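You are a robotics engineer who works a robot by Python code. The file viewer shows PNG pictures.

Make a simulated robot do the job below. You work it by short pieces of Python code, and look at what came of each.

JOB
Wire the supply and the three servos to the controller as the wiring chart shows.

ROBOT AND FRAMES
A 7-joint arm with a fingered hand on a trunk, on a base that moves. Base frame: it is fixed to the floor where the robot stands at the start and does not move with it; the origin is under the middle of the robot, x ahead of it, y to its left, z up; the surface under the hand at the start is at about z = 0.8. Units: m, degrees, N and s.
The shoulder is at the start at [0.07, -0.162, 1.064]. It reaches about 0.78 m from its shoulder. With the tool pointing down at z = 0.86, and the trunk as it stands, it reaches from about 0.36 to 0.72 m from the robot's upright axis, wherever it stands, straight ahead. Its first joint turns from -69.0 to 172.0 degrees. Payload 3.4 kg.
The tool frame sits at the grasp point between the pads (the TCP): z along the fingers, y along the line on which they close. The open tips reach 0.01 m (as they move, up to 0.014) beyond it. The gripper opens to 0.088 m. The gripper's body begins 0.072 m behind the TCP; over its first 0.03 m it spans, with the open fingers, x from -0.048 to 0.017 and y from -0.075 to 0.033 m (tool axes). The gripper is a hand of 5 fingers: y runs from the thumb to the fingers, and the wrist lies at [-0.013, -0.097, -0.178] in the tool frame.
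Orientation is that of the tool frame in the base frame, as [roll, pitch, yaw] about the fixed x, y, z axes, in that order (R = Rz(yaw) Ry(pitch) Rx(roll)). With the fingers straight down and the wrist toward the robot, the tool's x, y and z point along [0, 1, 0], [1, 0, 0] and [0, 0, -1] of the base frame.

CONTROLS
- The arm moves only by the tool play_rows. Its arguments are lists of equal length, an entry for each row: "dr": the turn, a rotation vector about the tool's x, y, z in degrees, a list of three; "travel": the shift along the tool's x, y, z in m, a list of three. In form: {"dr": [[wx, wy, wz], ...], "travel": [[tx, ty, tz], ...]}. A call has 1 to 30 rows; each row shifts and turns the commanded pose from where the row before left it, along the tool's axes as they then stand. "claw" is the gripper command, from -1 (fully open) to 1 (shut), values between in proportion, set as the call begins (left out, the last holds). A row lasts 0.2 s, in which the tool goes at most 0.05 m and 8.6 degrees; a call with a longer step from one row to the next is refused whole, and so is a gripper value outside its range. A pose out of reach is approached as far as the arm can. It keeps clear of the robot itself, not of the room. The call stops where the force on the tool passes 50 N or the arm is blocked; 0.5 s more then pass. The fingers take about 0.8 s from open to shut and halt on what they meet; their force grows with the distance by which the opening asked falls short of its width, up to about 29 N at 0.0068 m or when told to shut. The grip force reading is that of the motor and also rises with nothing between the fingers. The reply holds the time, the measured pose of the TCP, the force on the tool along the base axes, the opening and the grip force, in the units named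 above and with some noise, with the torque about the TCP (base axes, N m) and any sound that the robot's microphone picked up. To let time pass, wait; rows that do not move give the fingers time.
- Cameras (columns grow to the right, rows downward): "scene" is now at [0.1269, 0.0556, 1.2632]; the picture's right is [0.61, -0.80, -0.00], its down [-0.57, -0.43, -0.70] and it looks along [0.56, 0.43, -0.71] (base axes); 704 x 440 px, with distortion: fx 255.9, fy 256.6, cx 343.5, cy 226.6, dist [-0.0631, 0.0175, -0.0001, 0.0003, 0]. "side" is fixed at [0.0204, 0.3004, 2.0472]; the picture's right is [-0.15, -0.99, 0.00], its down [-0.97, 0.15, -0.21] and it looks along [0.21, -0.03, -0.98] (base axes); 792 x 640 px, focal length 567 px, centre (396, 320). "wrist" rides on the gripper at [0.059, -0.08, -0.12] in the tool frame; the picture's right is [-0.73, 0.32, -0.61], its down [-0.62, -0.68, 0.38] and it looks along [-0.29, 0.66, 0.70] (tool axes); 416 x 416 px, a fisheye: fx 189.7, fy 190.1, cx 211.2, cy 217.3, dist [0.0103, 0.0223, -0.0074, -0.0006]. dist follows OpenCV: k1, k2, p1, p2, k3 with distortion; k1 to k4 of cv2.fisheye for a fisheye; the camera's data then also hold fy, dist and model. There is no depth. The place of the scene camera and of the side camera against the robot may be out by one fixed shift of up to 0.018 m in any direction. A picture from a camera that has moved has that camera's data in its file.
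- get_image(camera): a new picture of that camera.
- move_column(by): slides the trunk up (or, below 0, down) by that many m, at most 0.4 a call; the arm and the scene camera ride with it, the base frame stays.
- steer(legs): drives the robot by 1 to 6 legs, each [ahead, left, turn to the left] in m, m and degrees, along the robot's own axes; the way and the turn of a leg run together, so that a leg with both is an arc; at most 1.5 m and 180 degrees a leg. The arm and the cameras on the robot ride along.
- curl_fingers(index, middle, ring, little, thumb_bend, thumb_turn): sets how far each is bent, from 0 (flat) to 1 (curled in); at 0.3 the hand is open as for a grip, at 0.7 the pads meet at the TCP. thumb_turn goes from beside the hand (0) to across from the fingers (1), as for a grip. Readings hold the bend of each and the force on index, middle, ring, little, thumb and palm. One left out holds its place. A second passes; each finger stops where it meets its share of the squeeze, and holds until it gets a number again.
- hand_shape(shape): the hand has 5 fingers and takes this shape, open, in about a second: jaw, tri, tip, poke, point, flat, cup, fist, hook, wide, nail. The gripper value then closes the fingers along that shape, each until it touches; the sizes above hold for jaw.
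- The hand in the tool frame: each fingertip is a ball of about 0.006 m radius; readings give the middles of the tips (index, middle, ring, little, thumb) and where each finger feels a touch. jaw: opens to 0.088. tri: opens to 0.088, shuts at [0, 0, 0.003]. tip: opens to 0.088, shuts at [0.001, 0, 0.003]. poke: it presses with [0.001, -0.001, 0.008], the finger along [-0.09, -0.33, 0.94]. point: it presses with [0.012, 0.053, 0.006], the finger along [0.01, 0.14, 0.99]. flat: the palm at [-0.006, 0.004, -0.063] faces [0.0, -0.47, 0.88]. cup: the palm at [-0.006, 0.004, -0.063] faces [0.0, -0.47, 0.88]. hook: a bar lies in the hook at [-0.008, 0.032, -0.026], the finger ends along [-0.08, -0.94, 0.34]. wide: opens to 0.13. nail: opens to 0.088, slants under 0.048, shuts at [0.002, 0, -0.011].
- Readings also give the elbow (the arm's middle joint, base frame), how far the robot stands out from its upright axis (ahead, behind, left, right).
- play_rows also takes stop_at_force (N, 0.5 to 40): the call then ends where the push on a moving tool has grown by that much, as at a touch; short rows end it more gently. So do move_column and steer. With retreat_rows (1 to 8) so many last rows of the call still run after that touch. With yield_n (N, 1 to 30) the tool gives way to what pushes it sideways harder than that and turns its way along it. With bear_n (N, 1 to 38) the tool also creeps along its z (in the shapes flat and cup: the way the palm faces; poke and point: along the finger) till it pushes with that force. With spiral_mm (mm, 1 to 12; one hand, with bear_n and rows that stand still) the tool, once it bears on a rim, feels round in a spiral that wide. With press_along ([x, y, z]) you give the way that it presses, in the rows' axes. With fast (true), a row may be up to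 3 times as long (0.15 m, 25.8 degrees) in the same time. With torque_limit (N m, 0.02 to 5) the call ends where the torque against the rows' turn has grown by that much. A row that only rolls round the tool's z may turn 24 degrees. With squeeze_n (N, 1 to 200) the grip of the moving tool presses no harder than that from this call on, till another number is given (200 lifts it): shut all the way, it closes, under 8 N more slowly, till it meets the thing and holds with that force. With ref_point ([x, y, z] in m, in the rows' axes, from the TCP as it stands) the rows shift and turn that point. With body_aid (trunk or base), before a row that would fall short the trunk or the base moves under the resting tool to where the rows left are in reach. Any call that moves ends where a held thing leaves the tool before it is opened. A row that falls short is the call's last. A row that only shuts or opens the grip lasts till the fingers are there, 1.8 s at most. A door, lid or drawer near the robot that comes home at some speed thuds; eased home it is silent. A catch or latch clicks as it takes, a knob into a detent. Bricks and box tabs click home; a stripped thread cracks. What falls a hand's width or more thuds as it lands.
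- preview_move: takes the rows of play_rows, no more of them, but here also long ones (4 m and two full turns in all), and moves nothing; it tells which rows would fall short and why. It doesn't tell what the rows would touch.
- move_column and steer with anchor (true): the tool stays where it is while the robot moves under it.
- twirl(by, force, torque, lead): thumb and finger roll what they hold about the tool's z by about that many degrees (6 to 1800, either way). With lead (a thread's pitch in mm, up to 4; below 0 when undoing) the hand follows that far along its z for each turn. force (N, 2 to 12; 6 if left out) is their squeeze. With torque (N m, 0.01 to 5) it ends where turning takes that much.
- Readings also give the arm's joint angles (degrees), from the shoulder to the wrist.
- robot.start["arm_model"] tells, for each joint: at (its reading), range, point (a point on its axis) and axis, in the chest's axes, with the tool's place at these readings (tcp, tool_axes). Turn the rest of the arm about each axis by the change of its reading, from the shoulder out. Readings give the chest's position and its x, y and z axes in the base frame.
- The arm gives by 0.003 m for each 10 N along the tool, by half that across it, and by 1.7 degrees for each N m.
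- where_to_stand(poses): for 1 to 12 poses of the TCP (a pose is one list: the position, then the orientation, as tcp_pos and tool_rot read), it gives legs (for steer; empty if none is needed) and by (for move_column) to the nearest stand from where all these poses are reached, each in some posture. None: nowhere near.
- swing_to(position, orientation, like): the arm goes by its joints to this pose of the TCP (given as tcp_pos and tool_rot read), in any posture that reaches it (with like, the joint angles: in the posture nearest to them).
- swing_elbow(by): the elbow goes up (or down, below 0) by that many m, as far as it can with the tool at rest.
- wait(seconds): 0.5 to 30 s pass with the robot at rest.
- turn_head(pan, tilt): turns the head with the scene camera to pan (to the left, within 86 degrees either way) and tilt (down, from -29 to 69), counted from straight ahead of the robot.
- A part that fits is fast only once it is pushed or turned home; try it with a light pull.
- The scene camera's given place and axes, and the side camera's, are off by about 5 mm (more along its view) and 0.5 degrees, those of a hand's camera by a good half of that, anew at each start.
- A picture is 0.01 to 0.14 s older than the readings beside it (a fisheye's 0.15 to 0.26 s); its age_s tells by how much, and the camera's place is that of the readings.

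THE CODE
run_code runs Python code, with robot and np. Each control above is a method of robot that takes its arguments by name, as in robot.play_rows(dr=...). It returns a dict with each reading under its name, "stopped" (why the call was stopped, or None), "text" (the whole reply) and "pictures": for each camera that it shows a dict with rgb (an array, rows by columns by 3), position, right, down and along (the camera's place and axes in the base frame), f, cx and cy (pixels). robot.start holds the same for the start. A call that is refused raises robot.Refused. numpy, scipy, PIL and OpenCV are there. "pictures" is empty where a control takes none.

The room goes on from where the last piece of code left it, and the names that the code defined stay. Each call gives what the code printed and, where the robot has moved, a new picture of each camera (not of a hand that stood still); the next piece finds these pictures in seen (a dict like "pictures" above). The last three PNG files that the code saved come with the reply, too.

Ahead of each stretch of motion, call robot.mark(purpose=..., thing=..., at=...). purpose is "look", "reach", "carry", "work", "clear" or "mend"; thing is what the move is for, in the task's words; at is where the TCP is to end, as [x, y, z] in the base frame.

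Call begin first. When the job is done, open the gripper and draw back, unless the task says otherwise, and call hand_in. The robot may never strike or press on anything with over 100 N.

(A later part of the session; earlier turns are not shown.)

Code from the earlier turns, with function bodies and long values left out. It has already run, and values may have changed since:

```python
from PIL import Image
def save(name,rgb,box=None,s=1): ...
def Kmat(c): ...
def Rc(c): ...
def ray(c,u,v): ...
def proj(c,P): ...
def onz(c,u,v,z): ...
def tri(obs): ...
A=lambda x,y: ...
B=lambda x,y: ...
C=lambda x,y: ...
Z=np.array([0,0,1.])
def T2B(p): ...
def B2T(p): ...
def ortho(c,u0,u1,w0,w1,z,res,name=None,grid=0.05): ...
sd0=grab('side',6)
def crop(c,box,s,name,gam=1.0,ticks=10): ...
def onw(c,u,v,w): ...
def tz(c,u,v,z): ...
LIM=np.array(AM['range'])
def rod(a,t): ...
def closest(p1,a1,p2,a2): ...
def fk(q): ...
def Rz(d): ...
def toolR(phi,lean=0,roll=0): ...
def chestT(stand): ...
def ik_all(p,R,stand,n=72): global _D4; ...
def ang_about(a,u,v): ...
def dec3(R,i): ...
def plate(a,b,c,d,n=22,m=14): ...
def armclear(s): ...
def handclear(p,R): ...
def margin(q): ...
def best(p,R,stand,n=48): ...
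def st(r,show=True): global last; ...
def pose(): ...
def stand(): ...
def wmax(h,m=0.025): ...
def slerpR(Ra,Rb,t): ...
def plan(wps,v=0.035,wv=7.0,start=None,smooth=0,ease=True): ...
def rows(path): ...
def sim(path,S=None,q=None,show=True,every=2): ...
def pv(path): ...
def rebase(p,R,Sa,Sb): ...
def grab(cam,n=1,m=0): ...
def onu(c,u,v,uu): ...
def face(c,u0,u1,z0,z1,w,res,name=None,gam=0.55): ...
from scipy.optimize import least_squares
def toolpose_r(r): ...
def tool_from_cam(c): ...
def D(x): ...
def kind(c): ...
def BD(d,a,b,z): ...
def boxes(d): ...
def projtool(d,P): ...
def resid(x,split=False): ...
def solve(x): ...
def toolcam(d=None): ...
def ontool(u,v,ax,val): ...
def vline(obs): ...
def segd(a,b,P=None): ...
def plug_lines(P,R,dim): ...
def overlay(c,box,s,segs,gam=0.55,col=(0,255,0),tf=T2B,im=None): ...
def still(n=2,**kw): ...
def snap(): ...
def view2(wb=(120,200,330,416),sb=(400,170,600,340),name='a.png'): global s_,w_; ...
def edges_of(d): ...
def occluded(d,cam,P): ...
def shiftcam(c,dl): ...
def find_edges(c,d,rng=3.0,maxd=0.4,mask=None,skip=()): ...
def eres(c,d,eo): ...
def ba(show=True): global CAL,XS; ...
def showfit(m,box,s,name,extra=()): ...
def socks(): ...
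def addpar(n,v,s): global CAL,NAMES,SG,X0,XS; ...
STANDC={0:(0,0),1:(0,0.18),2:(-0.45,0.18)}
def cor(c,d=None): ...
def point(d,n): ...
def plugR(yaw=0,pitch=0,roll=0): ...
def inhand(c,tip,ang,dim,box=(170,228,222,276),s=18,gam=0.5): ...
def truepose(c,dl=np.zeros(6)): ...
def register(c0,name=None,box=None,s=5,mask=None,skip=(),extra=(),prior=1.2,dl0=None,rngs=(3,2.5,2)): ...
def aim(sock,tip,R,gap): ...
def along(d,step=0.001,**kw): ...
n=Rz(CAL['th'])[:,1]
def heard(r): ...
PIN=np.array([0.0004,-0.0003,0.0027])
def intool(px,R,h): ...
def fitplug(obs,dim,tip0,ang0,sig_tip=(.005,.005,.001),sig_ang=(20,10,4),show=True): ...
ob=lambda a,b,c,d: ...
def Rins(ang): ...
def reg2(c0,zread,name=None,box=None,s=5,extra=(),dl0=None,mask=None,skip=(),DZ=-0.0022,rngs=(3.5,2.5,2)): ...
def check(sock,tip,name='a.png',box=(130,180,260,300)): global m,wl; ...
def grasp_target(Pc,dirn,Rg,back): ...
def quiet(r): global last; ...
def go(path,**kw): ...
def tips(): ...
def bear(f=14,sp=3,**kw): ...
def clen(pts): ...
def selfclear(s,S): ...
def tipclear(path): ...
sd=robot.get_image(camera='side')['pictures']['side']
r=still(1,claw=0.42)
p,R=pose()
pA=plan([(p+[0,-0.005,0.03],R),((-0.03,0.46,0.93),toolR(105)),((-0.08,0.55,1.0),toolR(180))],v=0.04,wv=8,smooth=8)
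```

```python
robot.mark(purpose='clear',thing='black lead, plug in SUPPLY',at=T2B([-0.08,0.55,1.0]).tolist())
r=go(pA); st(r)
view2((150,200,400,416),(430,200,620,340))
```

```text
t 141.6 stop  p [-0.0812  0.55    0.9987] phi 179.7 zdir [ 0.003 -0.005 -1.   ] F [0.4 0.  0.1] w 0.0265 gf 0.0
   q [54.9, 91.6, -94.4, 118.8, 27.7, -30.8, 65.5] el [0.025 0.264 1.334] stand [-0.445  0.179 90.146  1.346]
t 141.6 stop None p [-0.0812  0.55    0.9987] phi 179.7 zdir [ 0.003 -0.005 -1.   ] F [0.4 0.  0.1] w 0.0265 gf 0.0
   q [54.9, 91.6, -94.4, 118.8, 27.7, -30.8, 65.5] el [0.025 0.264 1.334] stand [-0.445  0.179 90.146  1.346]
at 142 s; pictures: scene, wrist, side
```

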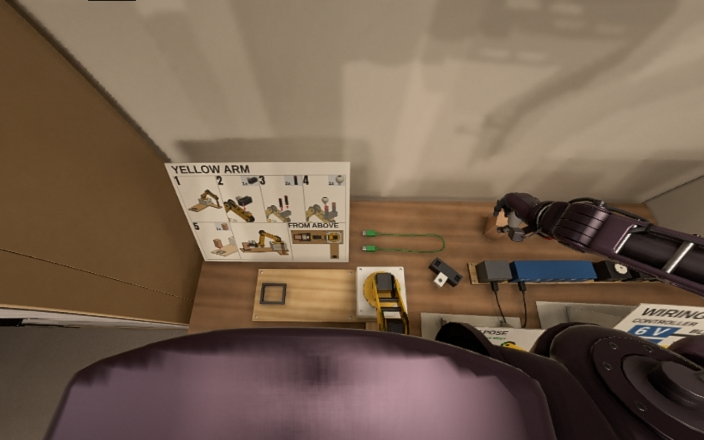

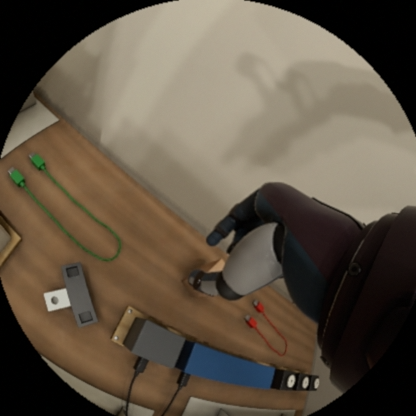

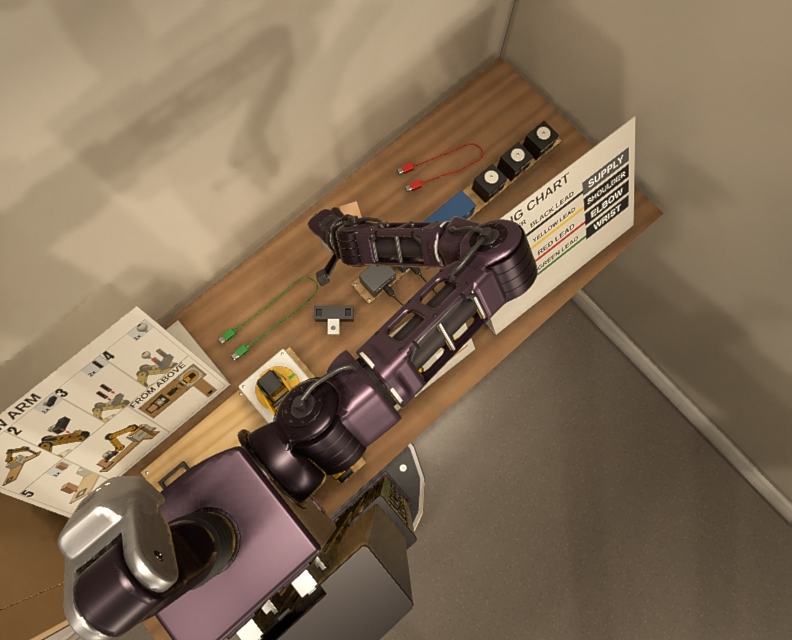

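```python
S0=stand(); S1=(-0.55,0.16,90.1,S0[3])
p,R=rebase(*pose(),S0,S1); print(p)
pB=plan([((-0.36,0.55,1.01),toolR(205)),((-0.53,0.50,0.99),toolR(250)),((-0.60,0.37,0.93),toolR(305)),((-0.61,0.235,0.89),toolR(352)),((-0.608,0.209,0.835),toolR(3))],v=0.04,wv=8,smooth=10,start=(p,R))
print(len(pB)); q=sim(pB,S1,every=2); print(LIM)
ortho(cor(sd0),-0.9,-0.25,0.1,0.6,0.802,0.0006,'a.png')
```

```text
[-0.1858  0.5306  0.9987]
27
0 [-0.205  0.533  1.   ] err 0.000 [ 55.  90. -94. 121.  27. -32.  65.] el [-0.08  0.25  1.33] arm 0.165 hand 0.119
2 [-0.281  0.541  1.005] err 0.000 [ 56.  83. -93. 127.  28. -38.  60.] el [-0.09  0.28  1.31] arm 0.147 hand 0.112
4 [-0.358  0.547  1.008] err 0.000 [ 59.  73. -94. 130.  30. -44.  54.] el [-0.1   0.33  1.29] arm 0.146 hand 0.080
6 [-0.421  0.532  1.003] err 0.000 [ 60.  65. -96. 131.  32. -44.  44.] el [-0.12  0.36  1.27] arm 0.143 hand 0.060
8 [-0.479  0.515  0.996] err 0.000 [  63.   56. -100.  130.   36.  -43.   34.] el [-0.15  0.4   1.25] arm 0.141 hand 0.070
10 [-0.529  0.494  0.987] err 0.000 [  66.   46. -105.  127.   42.  -40.   23.] el [-0.19  0.44  1.25] arm 0.143 hand 0.082
12 [-0.552  0.459  0.971] err 0.000 [  68.   41. -112.  125.   47.  -36.   11.] el [-0.21  0.46  1.24] arm 0.133 hand 0.098
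14 [-0.572  0.423  0.954] err 0.000 [  71.   33. -119.  123.   53.  -31.   -1.] el [-0.24  0.48  1.24] arm 0.128 hand 0.091
16 [-0.591  0.386  0.938] err 0.000 [  73.   23. -126.  120.   60.  -28.  -13.] el [-0.29  0.51  1.25] arm 0.130 hand 0.094
18 [-0.602  0.346  0.923] err 0.000 [  74.   13. -133.  118.   66.  -25.  -24.] el [-0.34  0.52  1.25] arm 0.136 hand 0.100
20 [-0.605  0.301  0.91 ] err 0.000 [  74.    2. -138.  116.   71.  -24.  -34.] el [-0.4   0.52  1.24] arm 0.143 hand 0.110
22 [-0.608  0.257  0.896] err 0.000 [  72.   -8. -142.  114.   77.  -25.  -44.] el [-0.45  0.51  1.23] arm 0.156 hand 0.130
24 [-0.609  0.217  0.852] err 0.000 [  63.  -16. -147.  103.   85.  -30.  -62.] el [-0.49  0.48  1.19] arm 0.155 hand 0.156
25 [-0.608  0.209  0.835] err 0.000 [  58.  -16. -147.   99.   86.  -33.  -68.] el [-0.49  0.47  1.17] arm 0.146 hand 0.153
[[ -66.  170.]
 [ -23.  147.]
 [-147.  147.]
 [   2.  144.]
 [-164.  164.]
 [ -81.   81.]
 [-172.  172.]]
at 142 s; pictures: a.png
```

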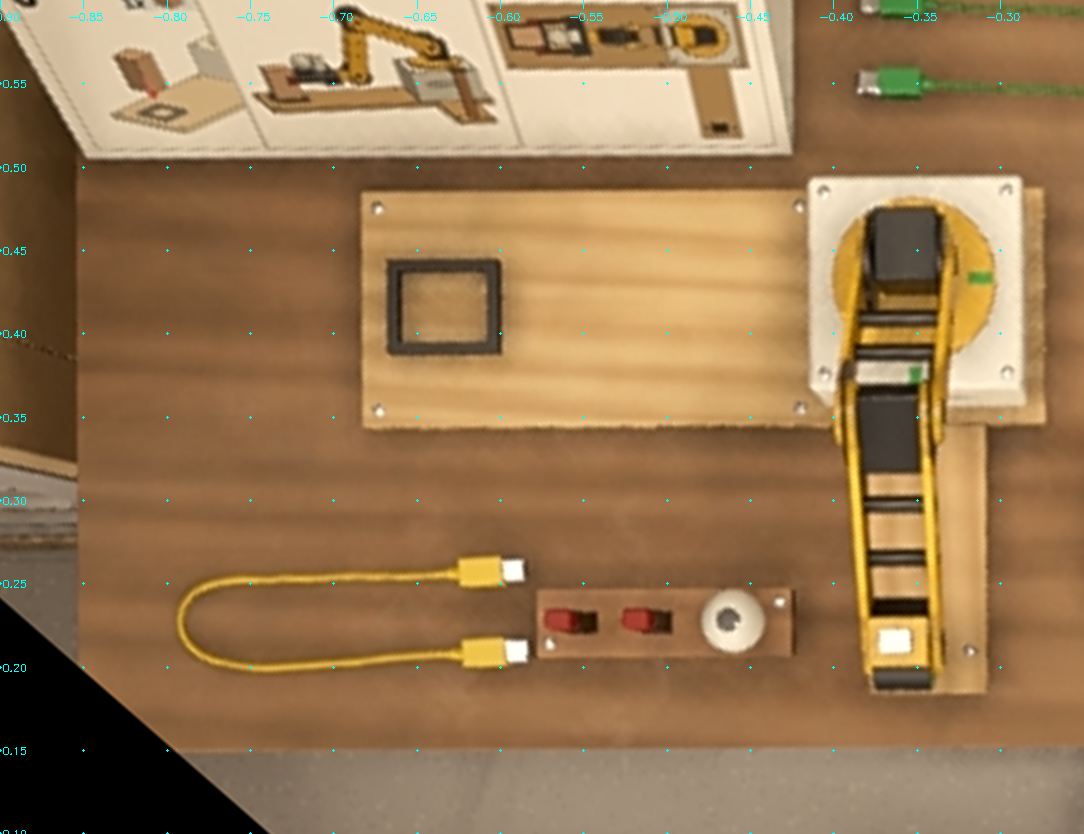

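```python
robot.mark(purpose='reach',thing='yellow lead, first plug',at=T2B([-0.611,0.209,0.81]).tolist())
r=robot.steer(legs=[[-0.02,0.105,0]]); st(r)
CURST=3; STANDC[3]=(-0.55,0.16)
pB=plan([((-0.36,0.55,1.01),toolR(205)),((-0.53,0.50,0.99),toolR(250)),((-0.60,0.37,0.93),toolR(305)),((-0.61,0.235,0.89),toolR(352)),((-0.608,0.209,0.84),toolR(3))],v=0.04,wv=8,smooth=10)
q=sim(pB,every=4); pv(pB)
wY0=grab('wrist',3); wY0['st']=3
mY=reg2(wY0,pose()[0][2],'a.png',(130,280,340,416),6,extra=socks(),dl0=[-0.0049,0.0015,0,0,0,0])
```

```text
t 145.5 stop stopped in leg 1: the robot was blocked (the scanner: something stands in the base's way); the commanded pose is now the measured one p [-0.1415  0.5367  1.    ] phi 179.7 zdir [ 0.003 -0.005 -1.   ] F [-0.2 -0.6  0.1] w 0.0265 gf 0.1
   q [54.9, 91.6, -94.4, 118.9, 27.7, -30.8, 65.6] el [-0.039  0.251  1.33 ] stand [-0.507  0.166 90.146  1.347]
0 [-0.161  0.538  1.001] err 0.000 [ 55.  90. -94. 121.  27. -32.  65.] el [-0.04  0.26  1.33] arm 0.181 hand 0.144
4 [-0.315  0.547  1.008] err 0.000 [ 57.  73. -93. 132.  24. -49.  63.] el [-0.06  0.33  1.28] arm 0.148 hand 0.111
8 [-0.447  0.524  1.   ] err 0.000 [ 61.  53. -98. 132.  29. -51.  47.] el [-0.12  0.42  1.24] arm 0.142 hand 0.064
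12 [-0.541  0.479  0.98 ] err 0.000 [  67.   35. -108.  125.   40.  -42.   27.] el [-0.19  0.48  1.23] arm 0.140 hand 0.091
16 [-0.581  0.406  0.947] err 0.000 [  72.   19. -122.  119.   52.  -30.    3.] el [-0.27  0.52  1.24] arm 0.129 hand 0.091
20 [-0.603  0.325  0.917] err 0.000 [  77.   -4. -137.  112.   69.  -19.  -20.] el [-0.39  0.53  1.26] arm 0.143 hand 0.103
24 [-0.609  0.237  0.884] err 0.000 [  71.  -23. -145.  104.   93.  -23.  -56.] el [-0.48  0.49  1.23] arm 0.163 hand 0.142
26 [-0.608  0.209  0.84 ] err 0.000 [  57.  -23. -145.   93.   95.  -34.  -72.] el [-0.48  0.46  1.18] arm 0.141 hand 0.155
every row is in reach
fingertips at the last pose, as now bent (base frame): [[-0.163, 0.615, 0.834], [-0.149, 0.634, 0.878], [-0.155, 0.647, 0.884], [-0.16, 0.655, 0.89], [-0.131, 0.637, 0.836]]
reg [-1.03 -0.44 -2.18 -0.03 -0.01  0.07] n 135 mad 0.26
at 146 s; pictures: scene, wrist, side, a.png
```

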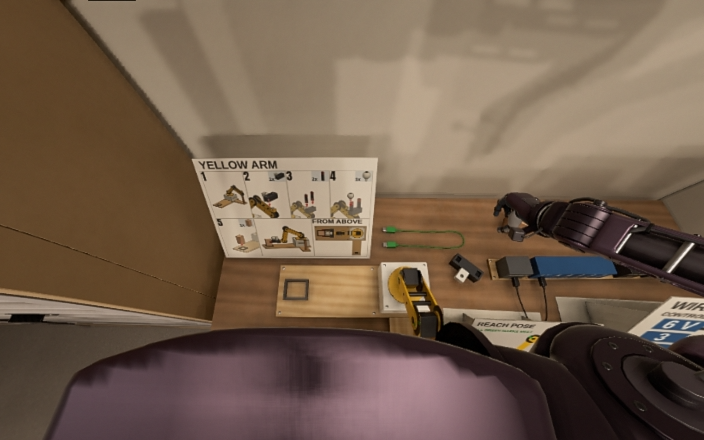

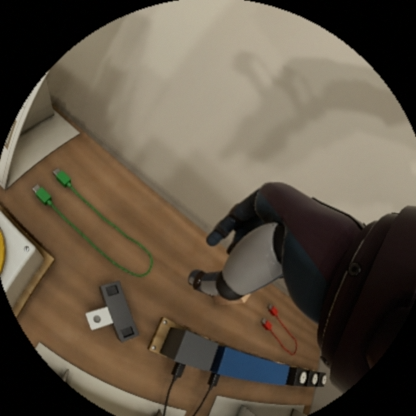

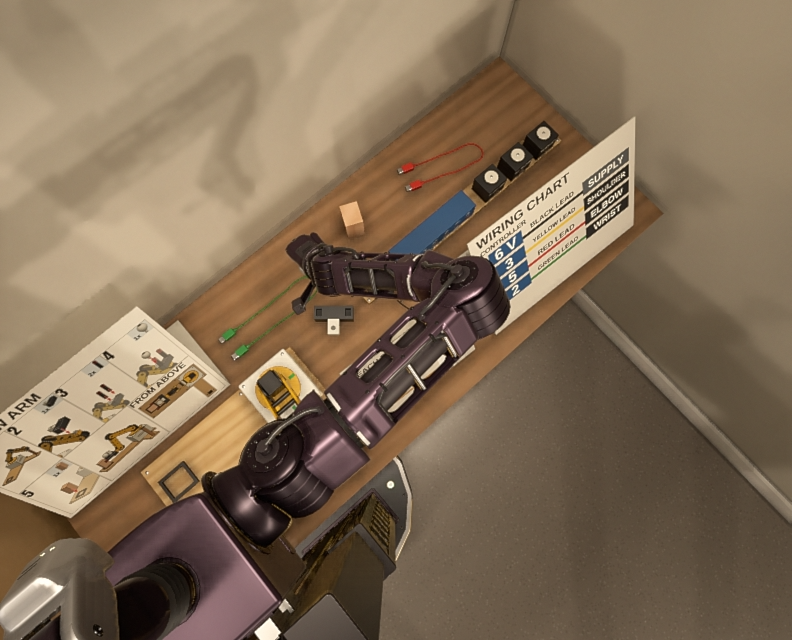

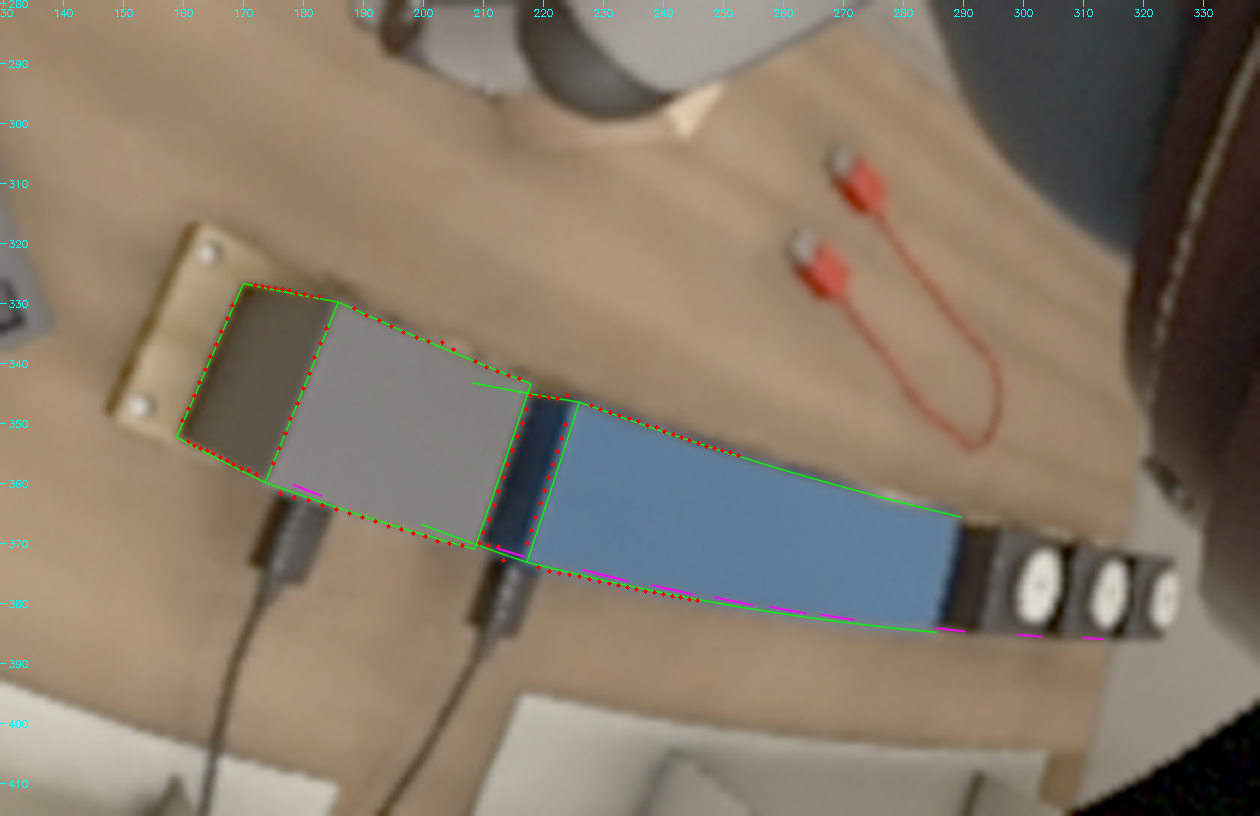

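```python
STANDC[3]=(-0.507,0.166)
pB2=plan([((-0.36,0.55,1.01),toolR(205)),((-0.53,0.50,0.99),toolR(250)),((-0.60,0.37,0.93),toolR(305)),((-0.61,0.235,0.89),toolR(352)),((-0.612,0.209,0.84),toolR(3))],v=0.043,wv=8.4,smooth=10)
pB2=pB2+[(np.array([-0.614,0.209,0.82]),toolR(3)),(np.array([-0.616,0.209,0.805]),toolR(5))]
print(len(pB2)); q=sim(pB2,every=4); pv(pB2)
for s in ik_all(np.array([-0.612,0.209,0.81]),toolR(3),stand(),72):
    if margin(s['q'])>-3: print(s['q'].round(), s['el'].round(2), round(margin(s['q'])))
print(last['text'])
```

```text
28
0 [-0.163  0.538  1.001] err 0.000 [ 55.  90. -94. 121.  27. -32.  65.] el [-0.04  0.26  1.33] arm 0.182 hand 0.143
4 [-0.332  0.548  1.009] err 0.000 [ 58.  70. -93. 132.  24. -51.  62.] el [-0.07  0.35  1.28] arm 0.147 hand 0.098
8 [-0.47   0.518  0.997] err 0.000 [  62.   49. -100.  130.   31.  -50.   43.] el [-0.13  0.43  1.24] arm 0.141 hand 0.068
12 [-0.552  0.459  0.971] err 0.000 [  68.   32. -112.  123.   42.  -39.   20.] el [-0.21  0.49  1.23] arm 0.134 hand 0.098
16 [-0.594  0.38   0.935] err 0.000 [  74.   12. -128.  116.   58.  -26.   -5.] el [-0.31  0.53  1.25] arm 0.134 hand 0.095
20 [-0.606  0.287  0.905] err 0.000 [  78.  -15. -144.  110.   79.  -14.  -32.] el [-0.45  0.52  1.26] arm 0.155 hand 0.115
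24 [-0.612  0.209  0.84 ] err 0.000 [  57.  -23. -145.   92.   95.  -36.  -72.] el [-0.48  0.46  1.17] arm 0.140 hand 0.158
26 [-0.616  0.209  0.805] err 0.000 [  50.  -23. -146.   81.   98.  -38.  -83.] el [-0.48  0.43  1.15] arm 0.116 hand 0.151
every row is in reach
fingertips at the last pose, as now bent (base frame): [[-0.167, 0.621, 0.798], [-0.153, 0.641, 0.842], [-0.16, 0.653, 0.848], [-0.165, 0.662, 0.854], [-0.136, 0.645, 0.801]]
[  51.  -21. -146.   84.  -84.   37.  101.] [-0.48  0.44  1.15] 1
[  51.  -21. -146.   84.   96.  -37.  -79.] [-0.48  0.44  1.15] 1
[  49.  -19. -142.   84.  -88.   40.  101.] [-0.46  0.44  1.14] 4
[  49.  -19. -142.   84.   92.  -40.  -79.] [-0.46  0.44  1.14] 4
[  47.  -17. -139.   84.  -91.   44.  101.] [-0.45  0.43  1.13] 6
[  47.  -17. -139.   84.   89.  -44.  -79.] [-0.45  0.43  1.13] 6
[  45.  -14. -136.   84.  -95.   48.  101.] [-0.44  0.43  1.12] 9
[  45.  -14. -136.   84.   85.  -48.  -79.] [-0.44  0.43  1.12] 9
[  43.  -12. -132.   84.  -98.   51.  101.] [-0.43  0.42  1.12] 11
[  43.  -12. -132.   84.   82.  -51.  -79.] [-0.43  0.42  1.12] 11
[  40.  -10. -129.   84. -101.   55.  100.] [-0.42  0.42  1.11] 13
[  40.  -10. -129.   84.   79.  -55.  -80.] [-0.42  0.42  1.11] 13
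[  38.   -8. -125.   84. -104.   58.   99.] [-0.41  0.41  1.1 ] 15
[  38.   -8. -125.   84.   76.  -58.  -81.] [-0.41  0.41  1.1 ] 15
[  35.   -7. -122.   84. -107.   62.   98.] [-0.41  0.4   1.09] 16
[  35.   -7. -122.   84.   73.  -62.  -82.] [-0.41  0.4   1.09] 16
[  33.   -5. -118.   84. -110.   65.   97.] [-0.4   0.39  1.08] 16
[  33.   -5. -118.   84.   70.  -65.  -83.] [-0.4   0.39  1.08] 16
[  30.   -4. -114.   84. -113.   69.   95.] [-0.39  0.38  1.08] 12
[  30.   -4. -114.   84.   67.  -69.  -85.] [-0.39  0.38  1.08] 12
[  27.   -2. -110.   84. -115.   72.   94.] [-0.39  0.37  1.07] 9
[  27.   -2. -110.   84.   65.  -72.  -86.] [-0.39  0.37  1.07] 9
[  24.   -1. -107.   84. -118.   75.   92.] [-0.38  0.35  1.06] 6
[  24.   -1. -107.   84.   62.  -75.  -88.] [-0.38  0.35  1.06] 6
[  21.   -1. -103.   84. -122.   78.   90.] [-0.38  0.34  1.06] 3
[  21.   -1. -103.   84.   58.  -78.  -90.] [-0.38  0.34  1.06] 3
clock: 145.5
tcp_pos: [0.378, 0.4064, 1.0]
tool_rot: [-179.7, 0.2, 122.0]
wrist_force: [-0.6, -0.2, 0.1]
wrist_torque: [0.0, -0.01, -0.01]
width: 0.0265
finger_force: 0.1
shape: tip
bend: [0.57, 0.94, 0.95, 0.96, 0.57, 1.0]
finger forces: [0.0, 0.0, 0.0, 0.1, 0.0, 0.1]
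fingertips: [[0.0001, 0.0193, 0.0038], [-0.0072, -0.0042, -0.04], [-0.0209, -0.0063, -0.0457], [-0.0314, -0.0071, -0.0518], [0.0002, -0.02, 0.0016]]
joint angles: [54.9, 91.6, -94.4, 118.9, 27.7, -30.8, 65.6]
elbow: [0.1916, 0.1673, 1.3295]
trunk travel left (down, up): [-0.833, 0.107]
robot x, y, heading: [-0.13, 0.5186, 32.6]
stands out: [0.41, 0.261, 0.261, 0.536]
chest position: [-0.1307, 0.5166, 1.3467]
chest axes: [[0.8439, 0.5365, 0.0001], [-0.5365, 0.8439, 0.0024], [0.0012, -0.0021, 1.0]]
head pan, tilt: [0.0, 65.9]
stops so far: 1
stopped in leg 1: the robot was blocked (the scanner: something stands in the base's way); the commanded pose is now the measured one
at 146 s; pictures: scene, wrist, side
```

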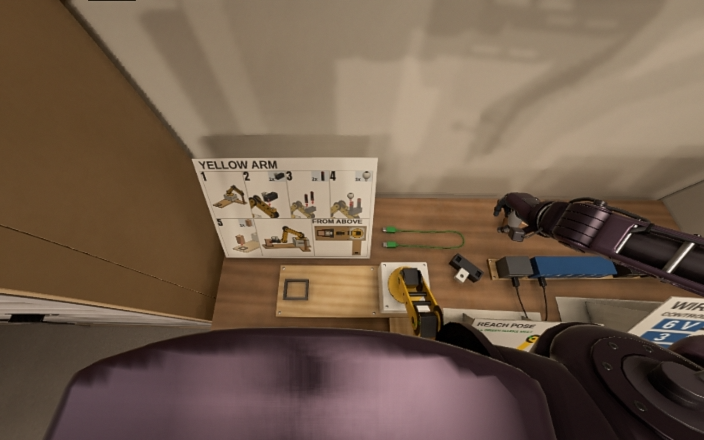

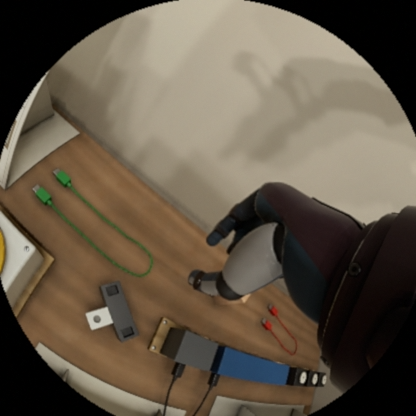

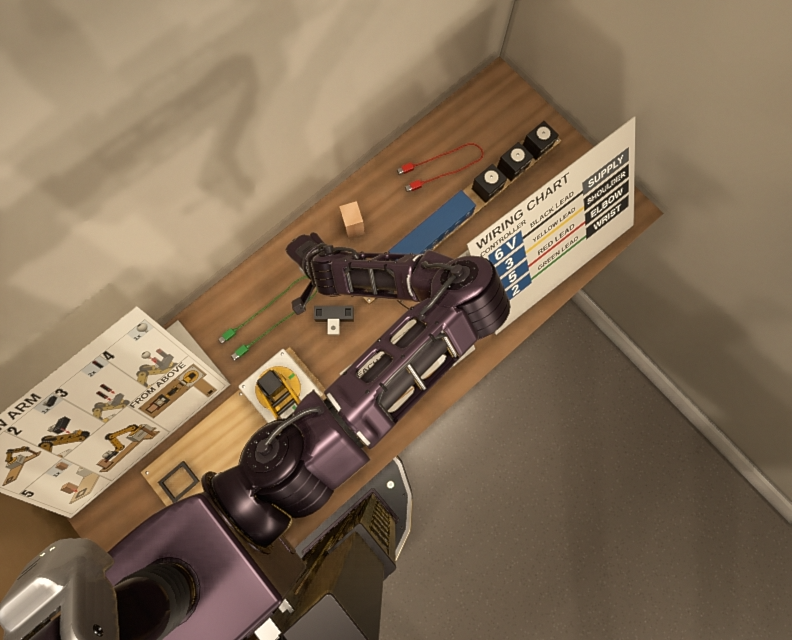

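```python
pB=plan([((-0.36,0.55,1.01),toolR(205)),((-0.53,0.50,0.99),toolR(250)),((-0.60,0.37,0.93),toolR(305)),((-0.61,0.235,0.89),toolR(352)),((-0.611,0.209,0.836),toolR(3))],v=0.04,wv=8,smooth=10)
r=go(pB,claw=0.33); st(r)
wy1=grab('wrist',4); wy1['st']=3
crop(wy1,(140,210,260,330),8,'a.png',0.7)
```

```text
t 152.0 stop  p [-0.6108  0.2108  0.8345] phi 2.9 zdir [ 0.002  0.004 -1.   ] F [-0.1 -0.3 -0.5] w 0.0281 gf 0.0
   q [40.4, -7.4, -124.4, 90.7, 75.0, -60.1, -76.0] el [-0.412  0.42   1.105] stand [-0.509  0.167 90.146  1.348]
t 152.0 stop None p [-0.6108  0.2108  0.8345] phi 2.9 zdir [ 0.002  0.004 -1.   ] F [-0.1 -0.3 -0.5] w 0.0281 gf 0.0
   q [40.4, -7.4, -124.4, 90.7, 75.0, -60.1, -76.0] el [-0.412  0.42   1.105] stand [-0.509  0.167 90.146  1.348]
at 152 s; pictures: scene, wrist, side, a.png
```

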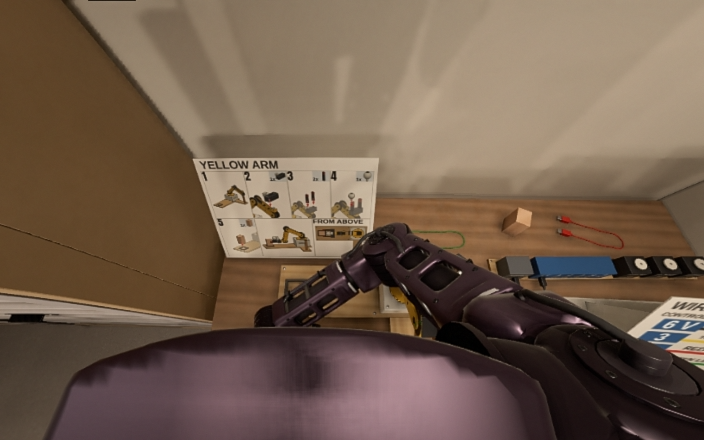

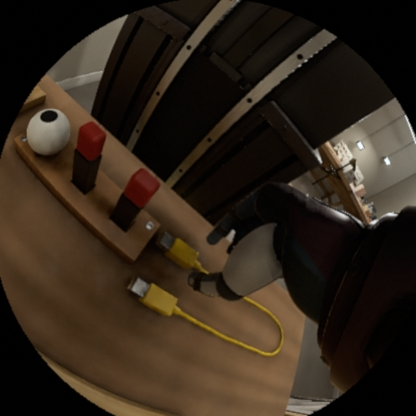

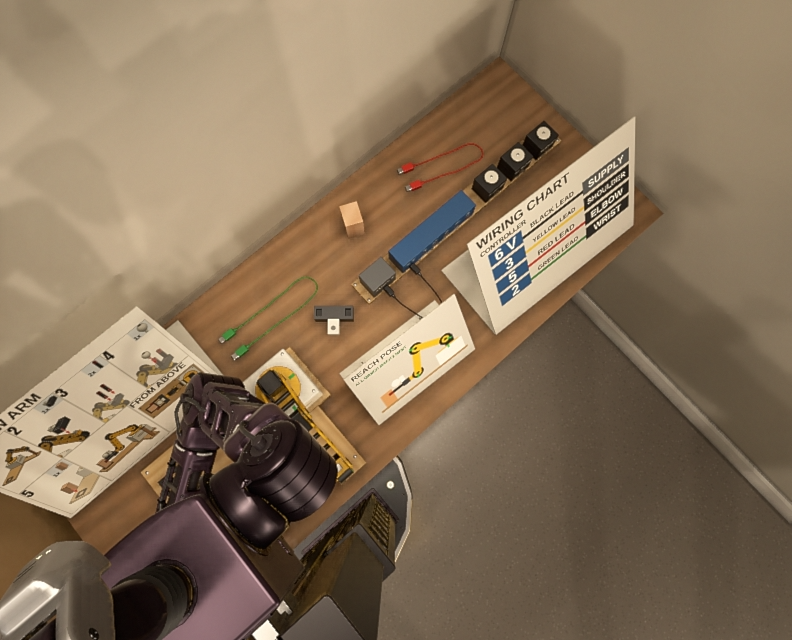

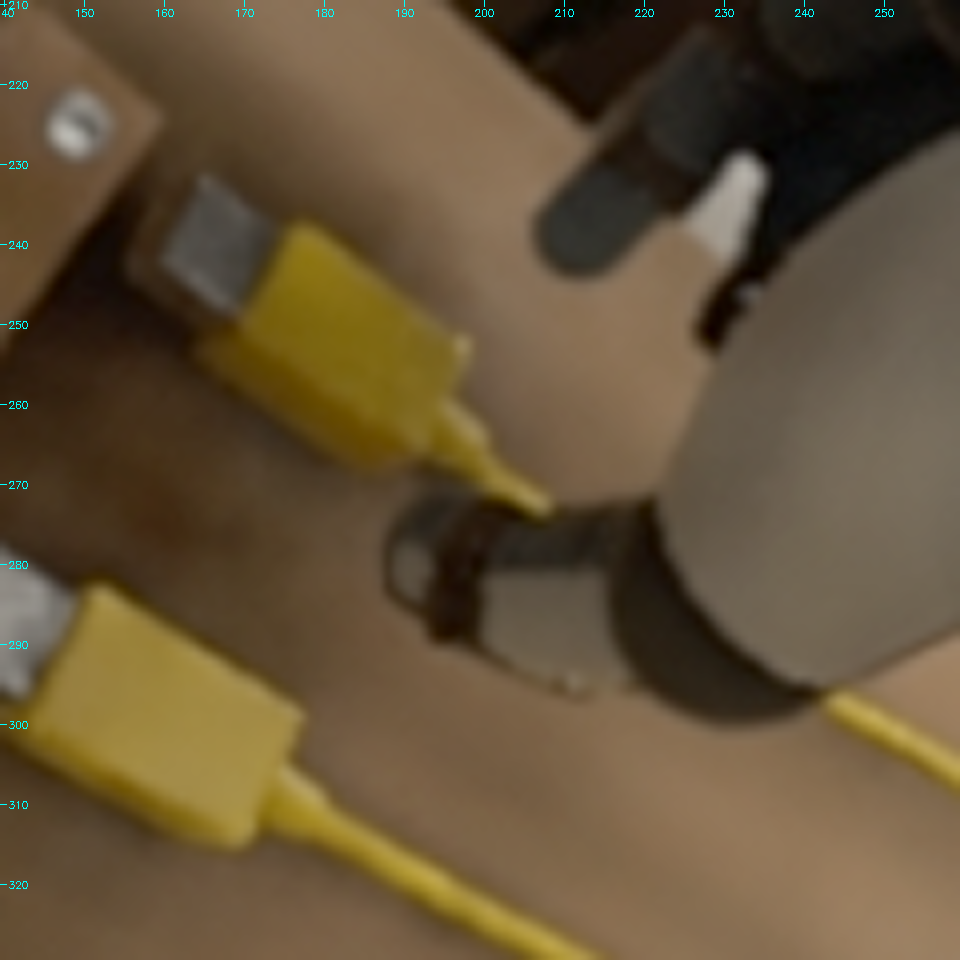

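```python
wy1=grab('wrist',10); wy1['st']=3
a=crop(wy1,(152,225,208,275),18,None,0.6,5); b=crop(wy1,(120,270,186,320),18,None,0.8,5)
Image.fromarray(a).save('a.png'); Image.fromarray(b).save('b.png')
print(truepose(wy1)[0], pose()[0])
```

```text
[-0.6087  0.2096  0.8343] [-0.6108  0.2108  0.8345]
at 152 s; pictures: a.png, b.png
```

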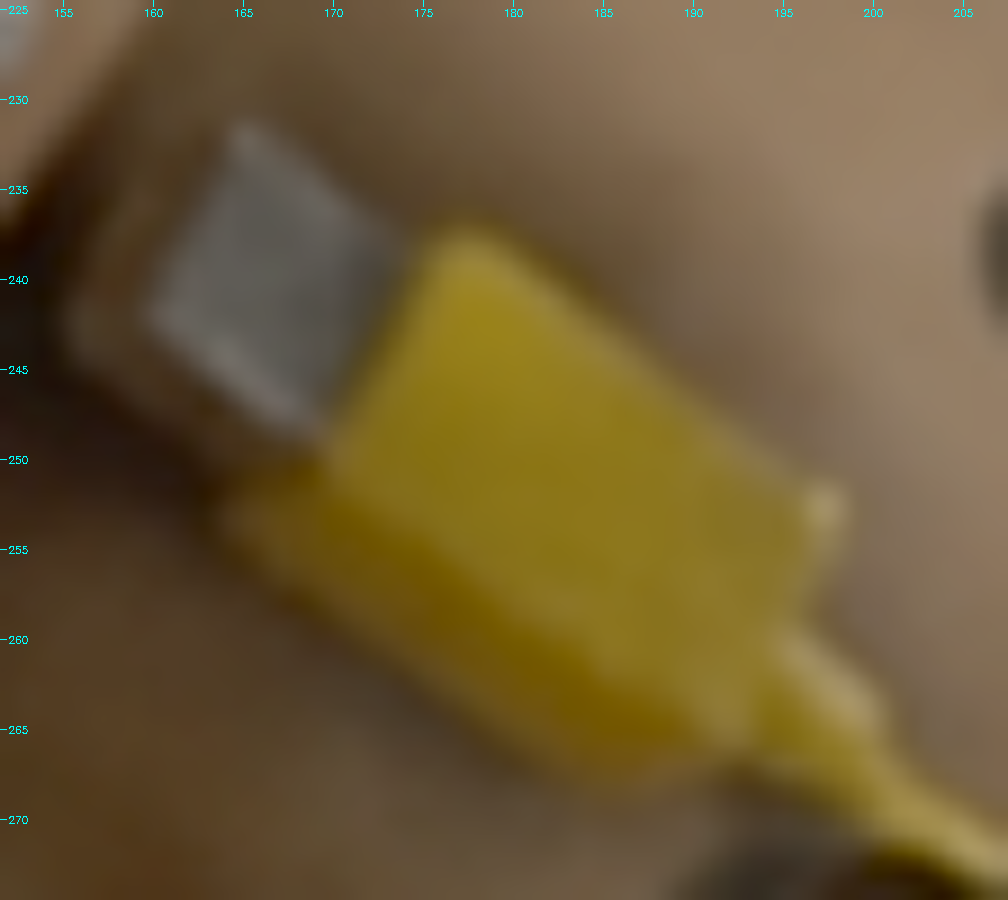

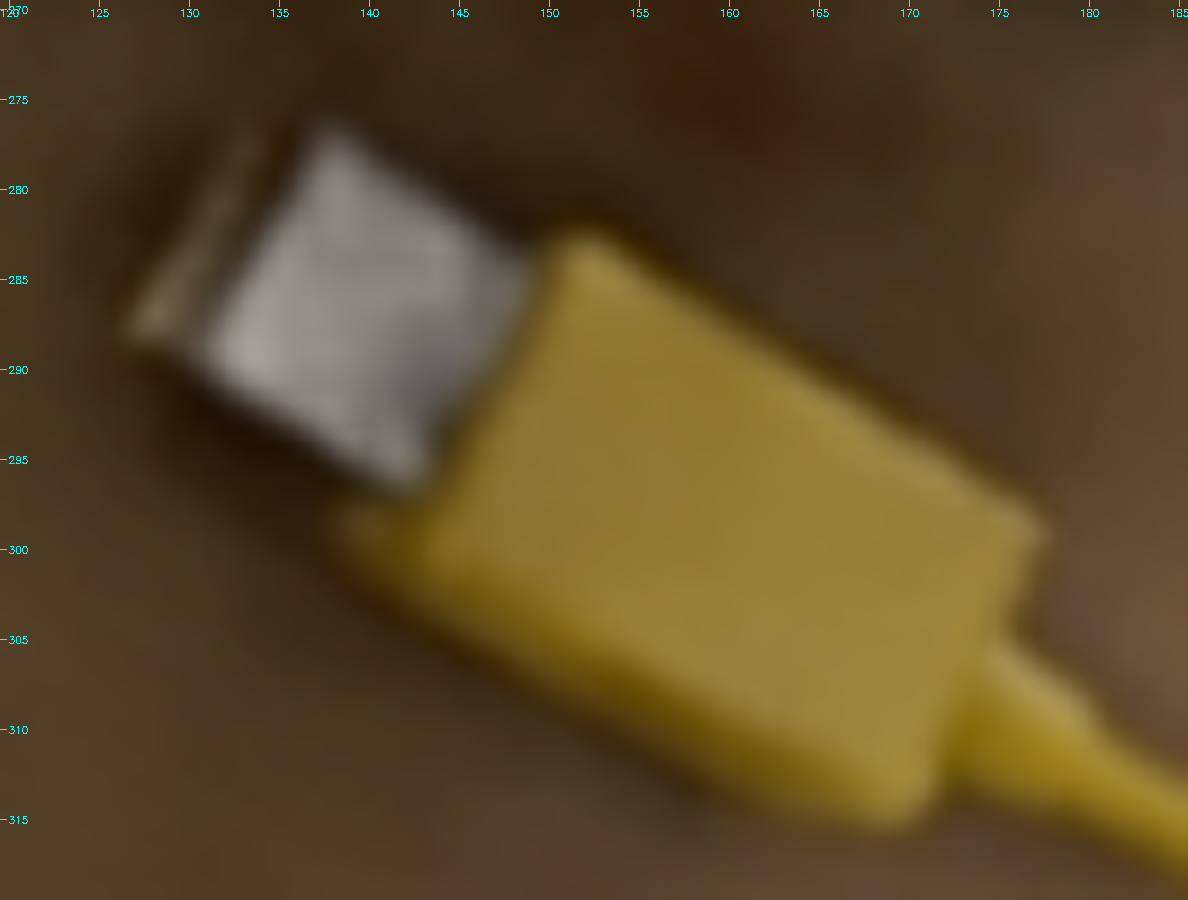

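```python
cY=cor(wy1)
# the table is at 0.8014 where the TCP reads (mean) -2.2mm  => same convention as reg2
zc=truepose(wy1)[0][2]; dz=(pose()[0][2]+zc)/2-0.0022-zc
cY=shiftcam(cY,np.array([0,0,dz,0,0,0]))
obs={ 'y2':[(('t',1,1,1),(159.3,242.3)),(('t',1,-1,1),(164.8,230.6)),(('t',1,1,-1),(154.9,243.6)),(('b',1,-1,1),(176.6,236.3)),(('b',1,1,1),(168.8,251.2)),(('b',1,1,-1),(162.6,253.6)),(('b',-1,-1,1),(199.3,252.0)),(('b',-1,1,1),(192.5,266.9)),(('b',-1,1,-1),(185.3,269.3))],
      'y1':[(('t',1,1,1),(130.4,289.3)),(('t',1,-1,1),(137.6,275.8)),(('t',1,1,-1),(126.2,288.0)),(('t',1,-1,-1),(133.0,275.5)),(('b',1,-1,1),(151.5,281.3)),(('b',1,1,-1),(137.4,299.3)),(('b',-1,-1,1),(178.4,298.0)),(('b',-1,1,1),(170.2,316.3)),(('b',-1,1,-1),(163.0,314.8))]}
def corner(k,dim):
    L,W,H,tl,tw,th=dim
    return np.array([L/2+(tl if k[1]>0 else 0),k[2]*tw/2,k[3]*th/2]) if k[0]=='t' else np.array([k[1]*L/2,k[2]*W/2,k[3]*H/2])
def f(x):
    dim=x[:6]; zt=x[12]; r=[]
    for i,nm in enumerate(['y2','y1']):
        u,w,a=x[6+3*i:9+3*i]; Rp=Rz(a); P=np.array([u,w,zt+dim[2]/2])
        for k,px in obs[nm]: r+=list(proj(cY,T2B(P+Rp@corner(k,dim))[None])[0]-px)
    return np.r_[np.array(r)/0.5,(zt-0.7995)/0.002]
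s=least_squares(f,[.026,.017,.008,.012,.012,.0045,-.608,.209,3,-.61,.257,3,.80],x_scale=[.001]*8+[1,.001,.001,1,.001]); x=s.x; print(x.round(4),(s.fun*.5).round(1))
ims=[]
for i,box in enumerate([(152,225,208,275),(120,270,186,320)]):
    u,w,a=x[6+3*i:9+3*i]; ims.append(overlay(cY,box,16,plug_lines(np.array([u,w,x[12]+x[2]/2]),Rz(a),x[:6]),gam=0.5))
Image.fromarray(np.hstack(ims)).save('a.png')
print(truepose(wy1,np.array([0,0,dz,0,0,0])))
```

```text
[ 0.0258  0.0162  0.0126  0.0114  0.0118  0.0096 -0.5976  0.2081  4.1429 -0.5996  0.255   2.478   0.7995] [-0.7 -1.1  0.   0.3 -0.4  0.8  0.3 -0.3  0.2 -0.6  0.4  0.5 -0.3  0.2  0.3  0.   0.3  0.1 -0.8 -1.  -0.2 -0.5  0.5  1.1  1.1  1.3  0.1 -0.3 -0.5  0.1 -0.2
 -0.1 -0.3 -0.6  0.4  0.3  0. ]
(array([-0.6087,  0.2096,  0.8322]), array([[ 0.9986,  0.0535,  0.0004],
       [ 0.0535, -0.9986,  0.0035],
       [ 0.0006, -0.0034, -1.    ]]))
at 152 s; pictures: a.png
```

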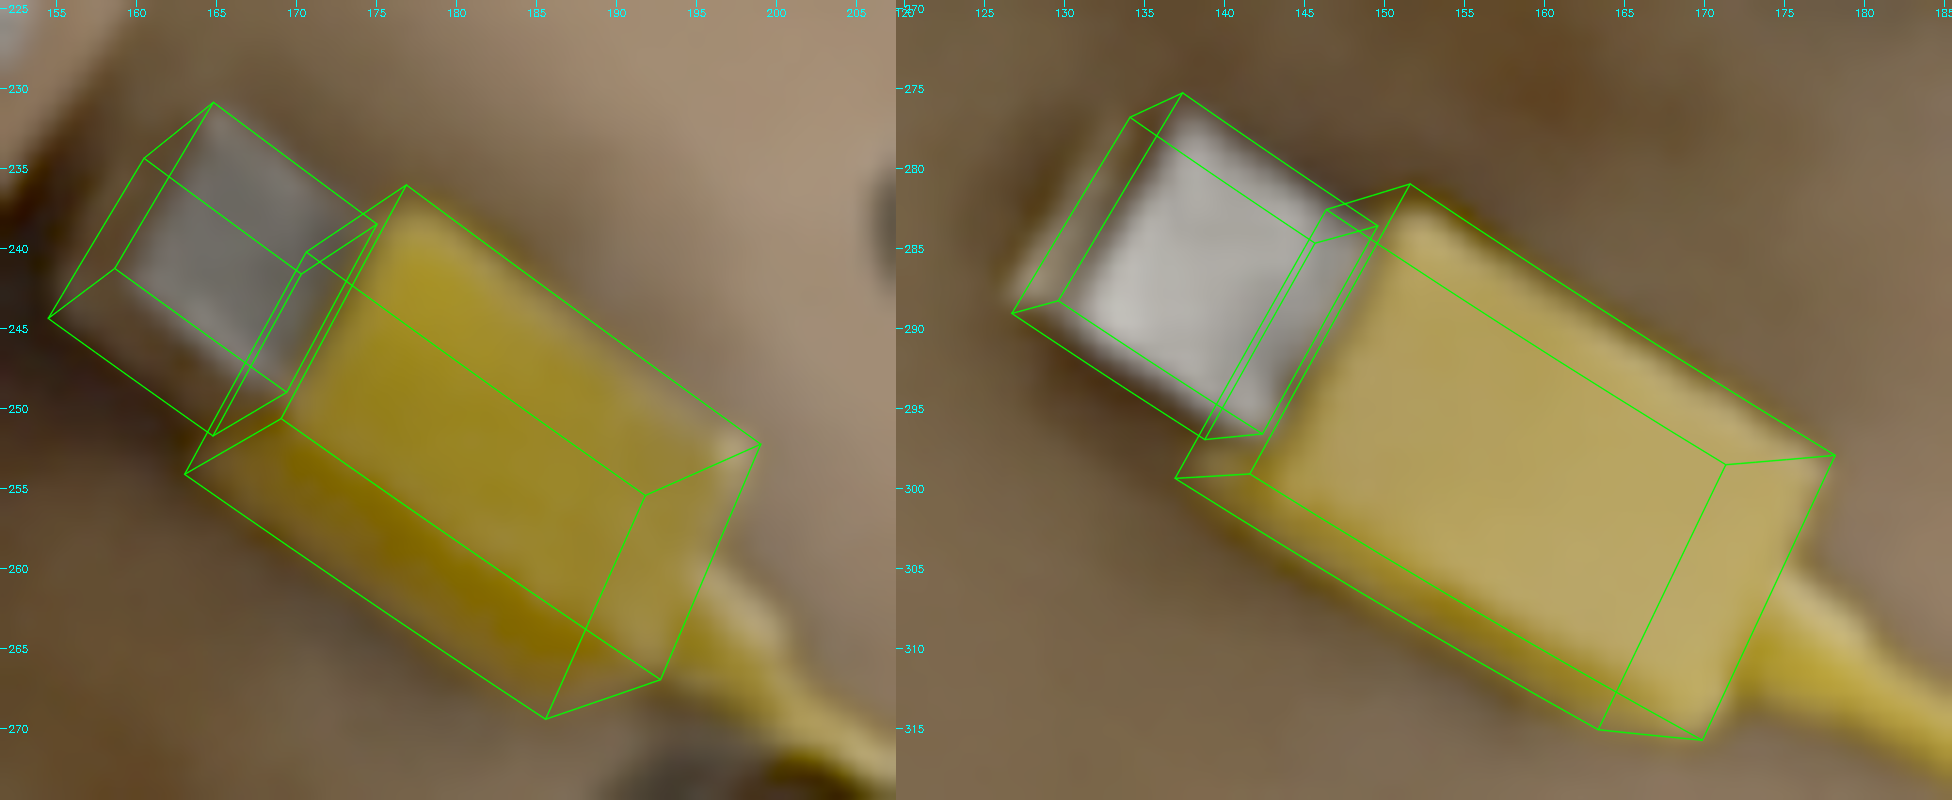

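```python
USB=(0.026,0.016,0.012,0.0114,0.0118,0.009)
pt,Rt=truepose(wy1,np.array([0,0,dz,0,0,0])); p,R=pose()
ang=3.6; d=Rz(ang)[:,0]; Rg=toolR(ang-(3.07-2.9))
g=np.array([-0.5976,0.2083,0])-0.003*d-Rg@PIN; g=g+(p-pt); g[2]=0.8085
print(g)
path=plan([(g+[0,0,0.014],Rg),(g,Rg)],v=0.005,wv=3,ease=False,smooth=3)
sim(path,every=3)
robot.mark(purpose='reach',thing='yellow lead, first plug',at=T2B(g).tolist())
r=go(path,stop_at_force=2); st(r); tips()
wy2=grab('wrist',6); wy2['st']=3
crop(wy2,(160,220,240,300),12,'a.png',0.55,5)
```

```text
[-0.6031  0.209   0.8085]
0 [-0.608  0.21   0.831] err 0.000 [  40.   -7. -125.   91.   75.  -60.  -77.] el [-0.41  0.42  1.1 ] arm 0.052 hand 0.151
3 [-0.603  0.209  0.818] err 0.000 [  39.   -6. -126.   88.   75.  -59.  -79.] el [-0.41  0.42  1.1 ] arm 0.045 hand 0.142
5 [-0.603  0.209  0.808] err 0.000 [  38.   -7. -126.   86.   75.  -58.  -81.] el [-0.41  0.41  1.1 ] arm 0.041 hand 0.139
t 154.0 stop stopped in row 6: the force on the tool  p [-0.6054  0.208   0.8105] phi 3.6 zdir [ 0.    -0.005 -1.   ] F [0.6 0.2 0.7] w 0.0295 gf 0.0
   q [31.4, -2.9, -116.6, 86.0, 68.7, -66.8, -83.9] el [-0.393  0.388  1.077] stand [-0.51   0.166 90.146  1.347]
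t 154.0 stop stopped in row 6: the force on the tool changed by as much as was asked; the commanded pose now lies on the row's line, as far along as the tool got p [-0.6054  0.208   0.8105] phi 3.6 zdir [ 0.    -0.005 -1.   ] F [0.6 0.2 0.7] w 0.0295 gf 0.0
   q [31.4, -2.9, -116.6, 86.0, 68.7, -66.8, -83.9] el [-0.393  0.388  1.077] stand [-0.51   0.166 90.146  1.347]
   tips [-0.0001, 0.0208, 0.0034] [0.0008, -0.021, 0.0019] touch [[0.0025, 0.022, 0.0096], None, None, None, None] [0.7, 0.0, 0.1, 0.0, 0.0, 0.0]
at 154 s; pictures: scene, wrist, side, a.png
```

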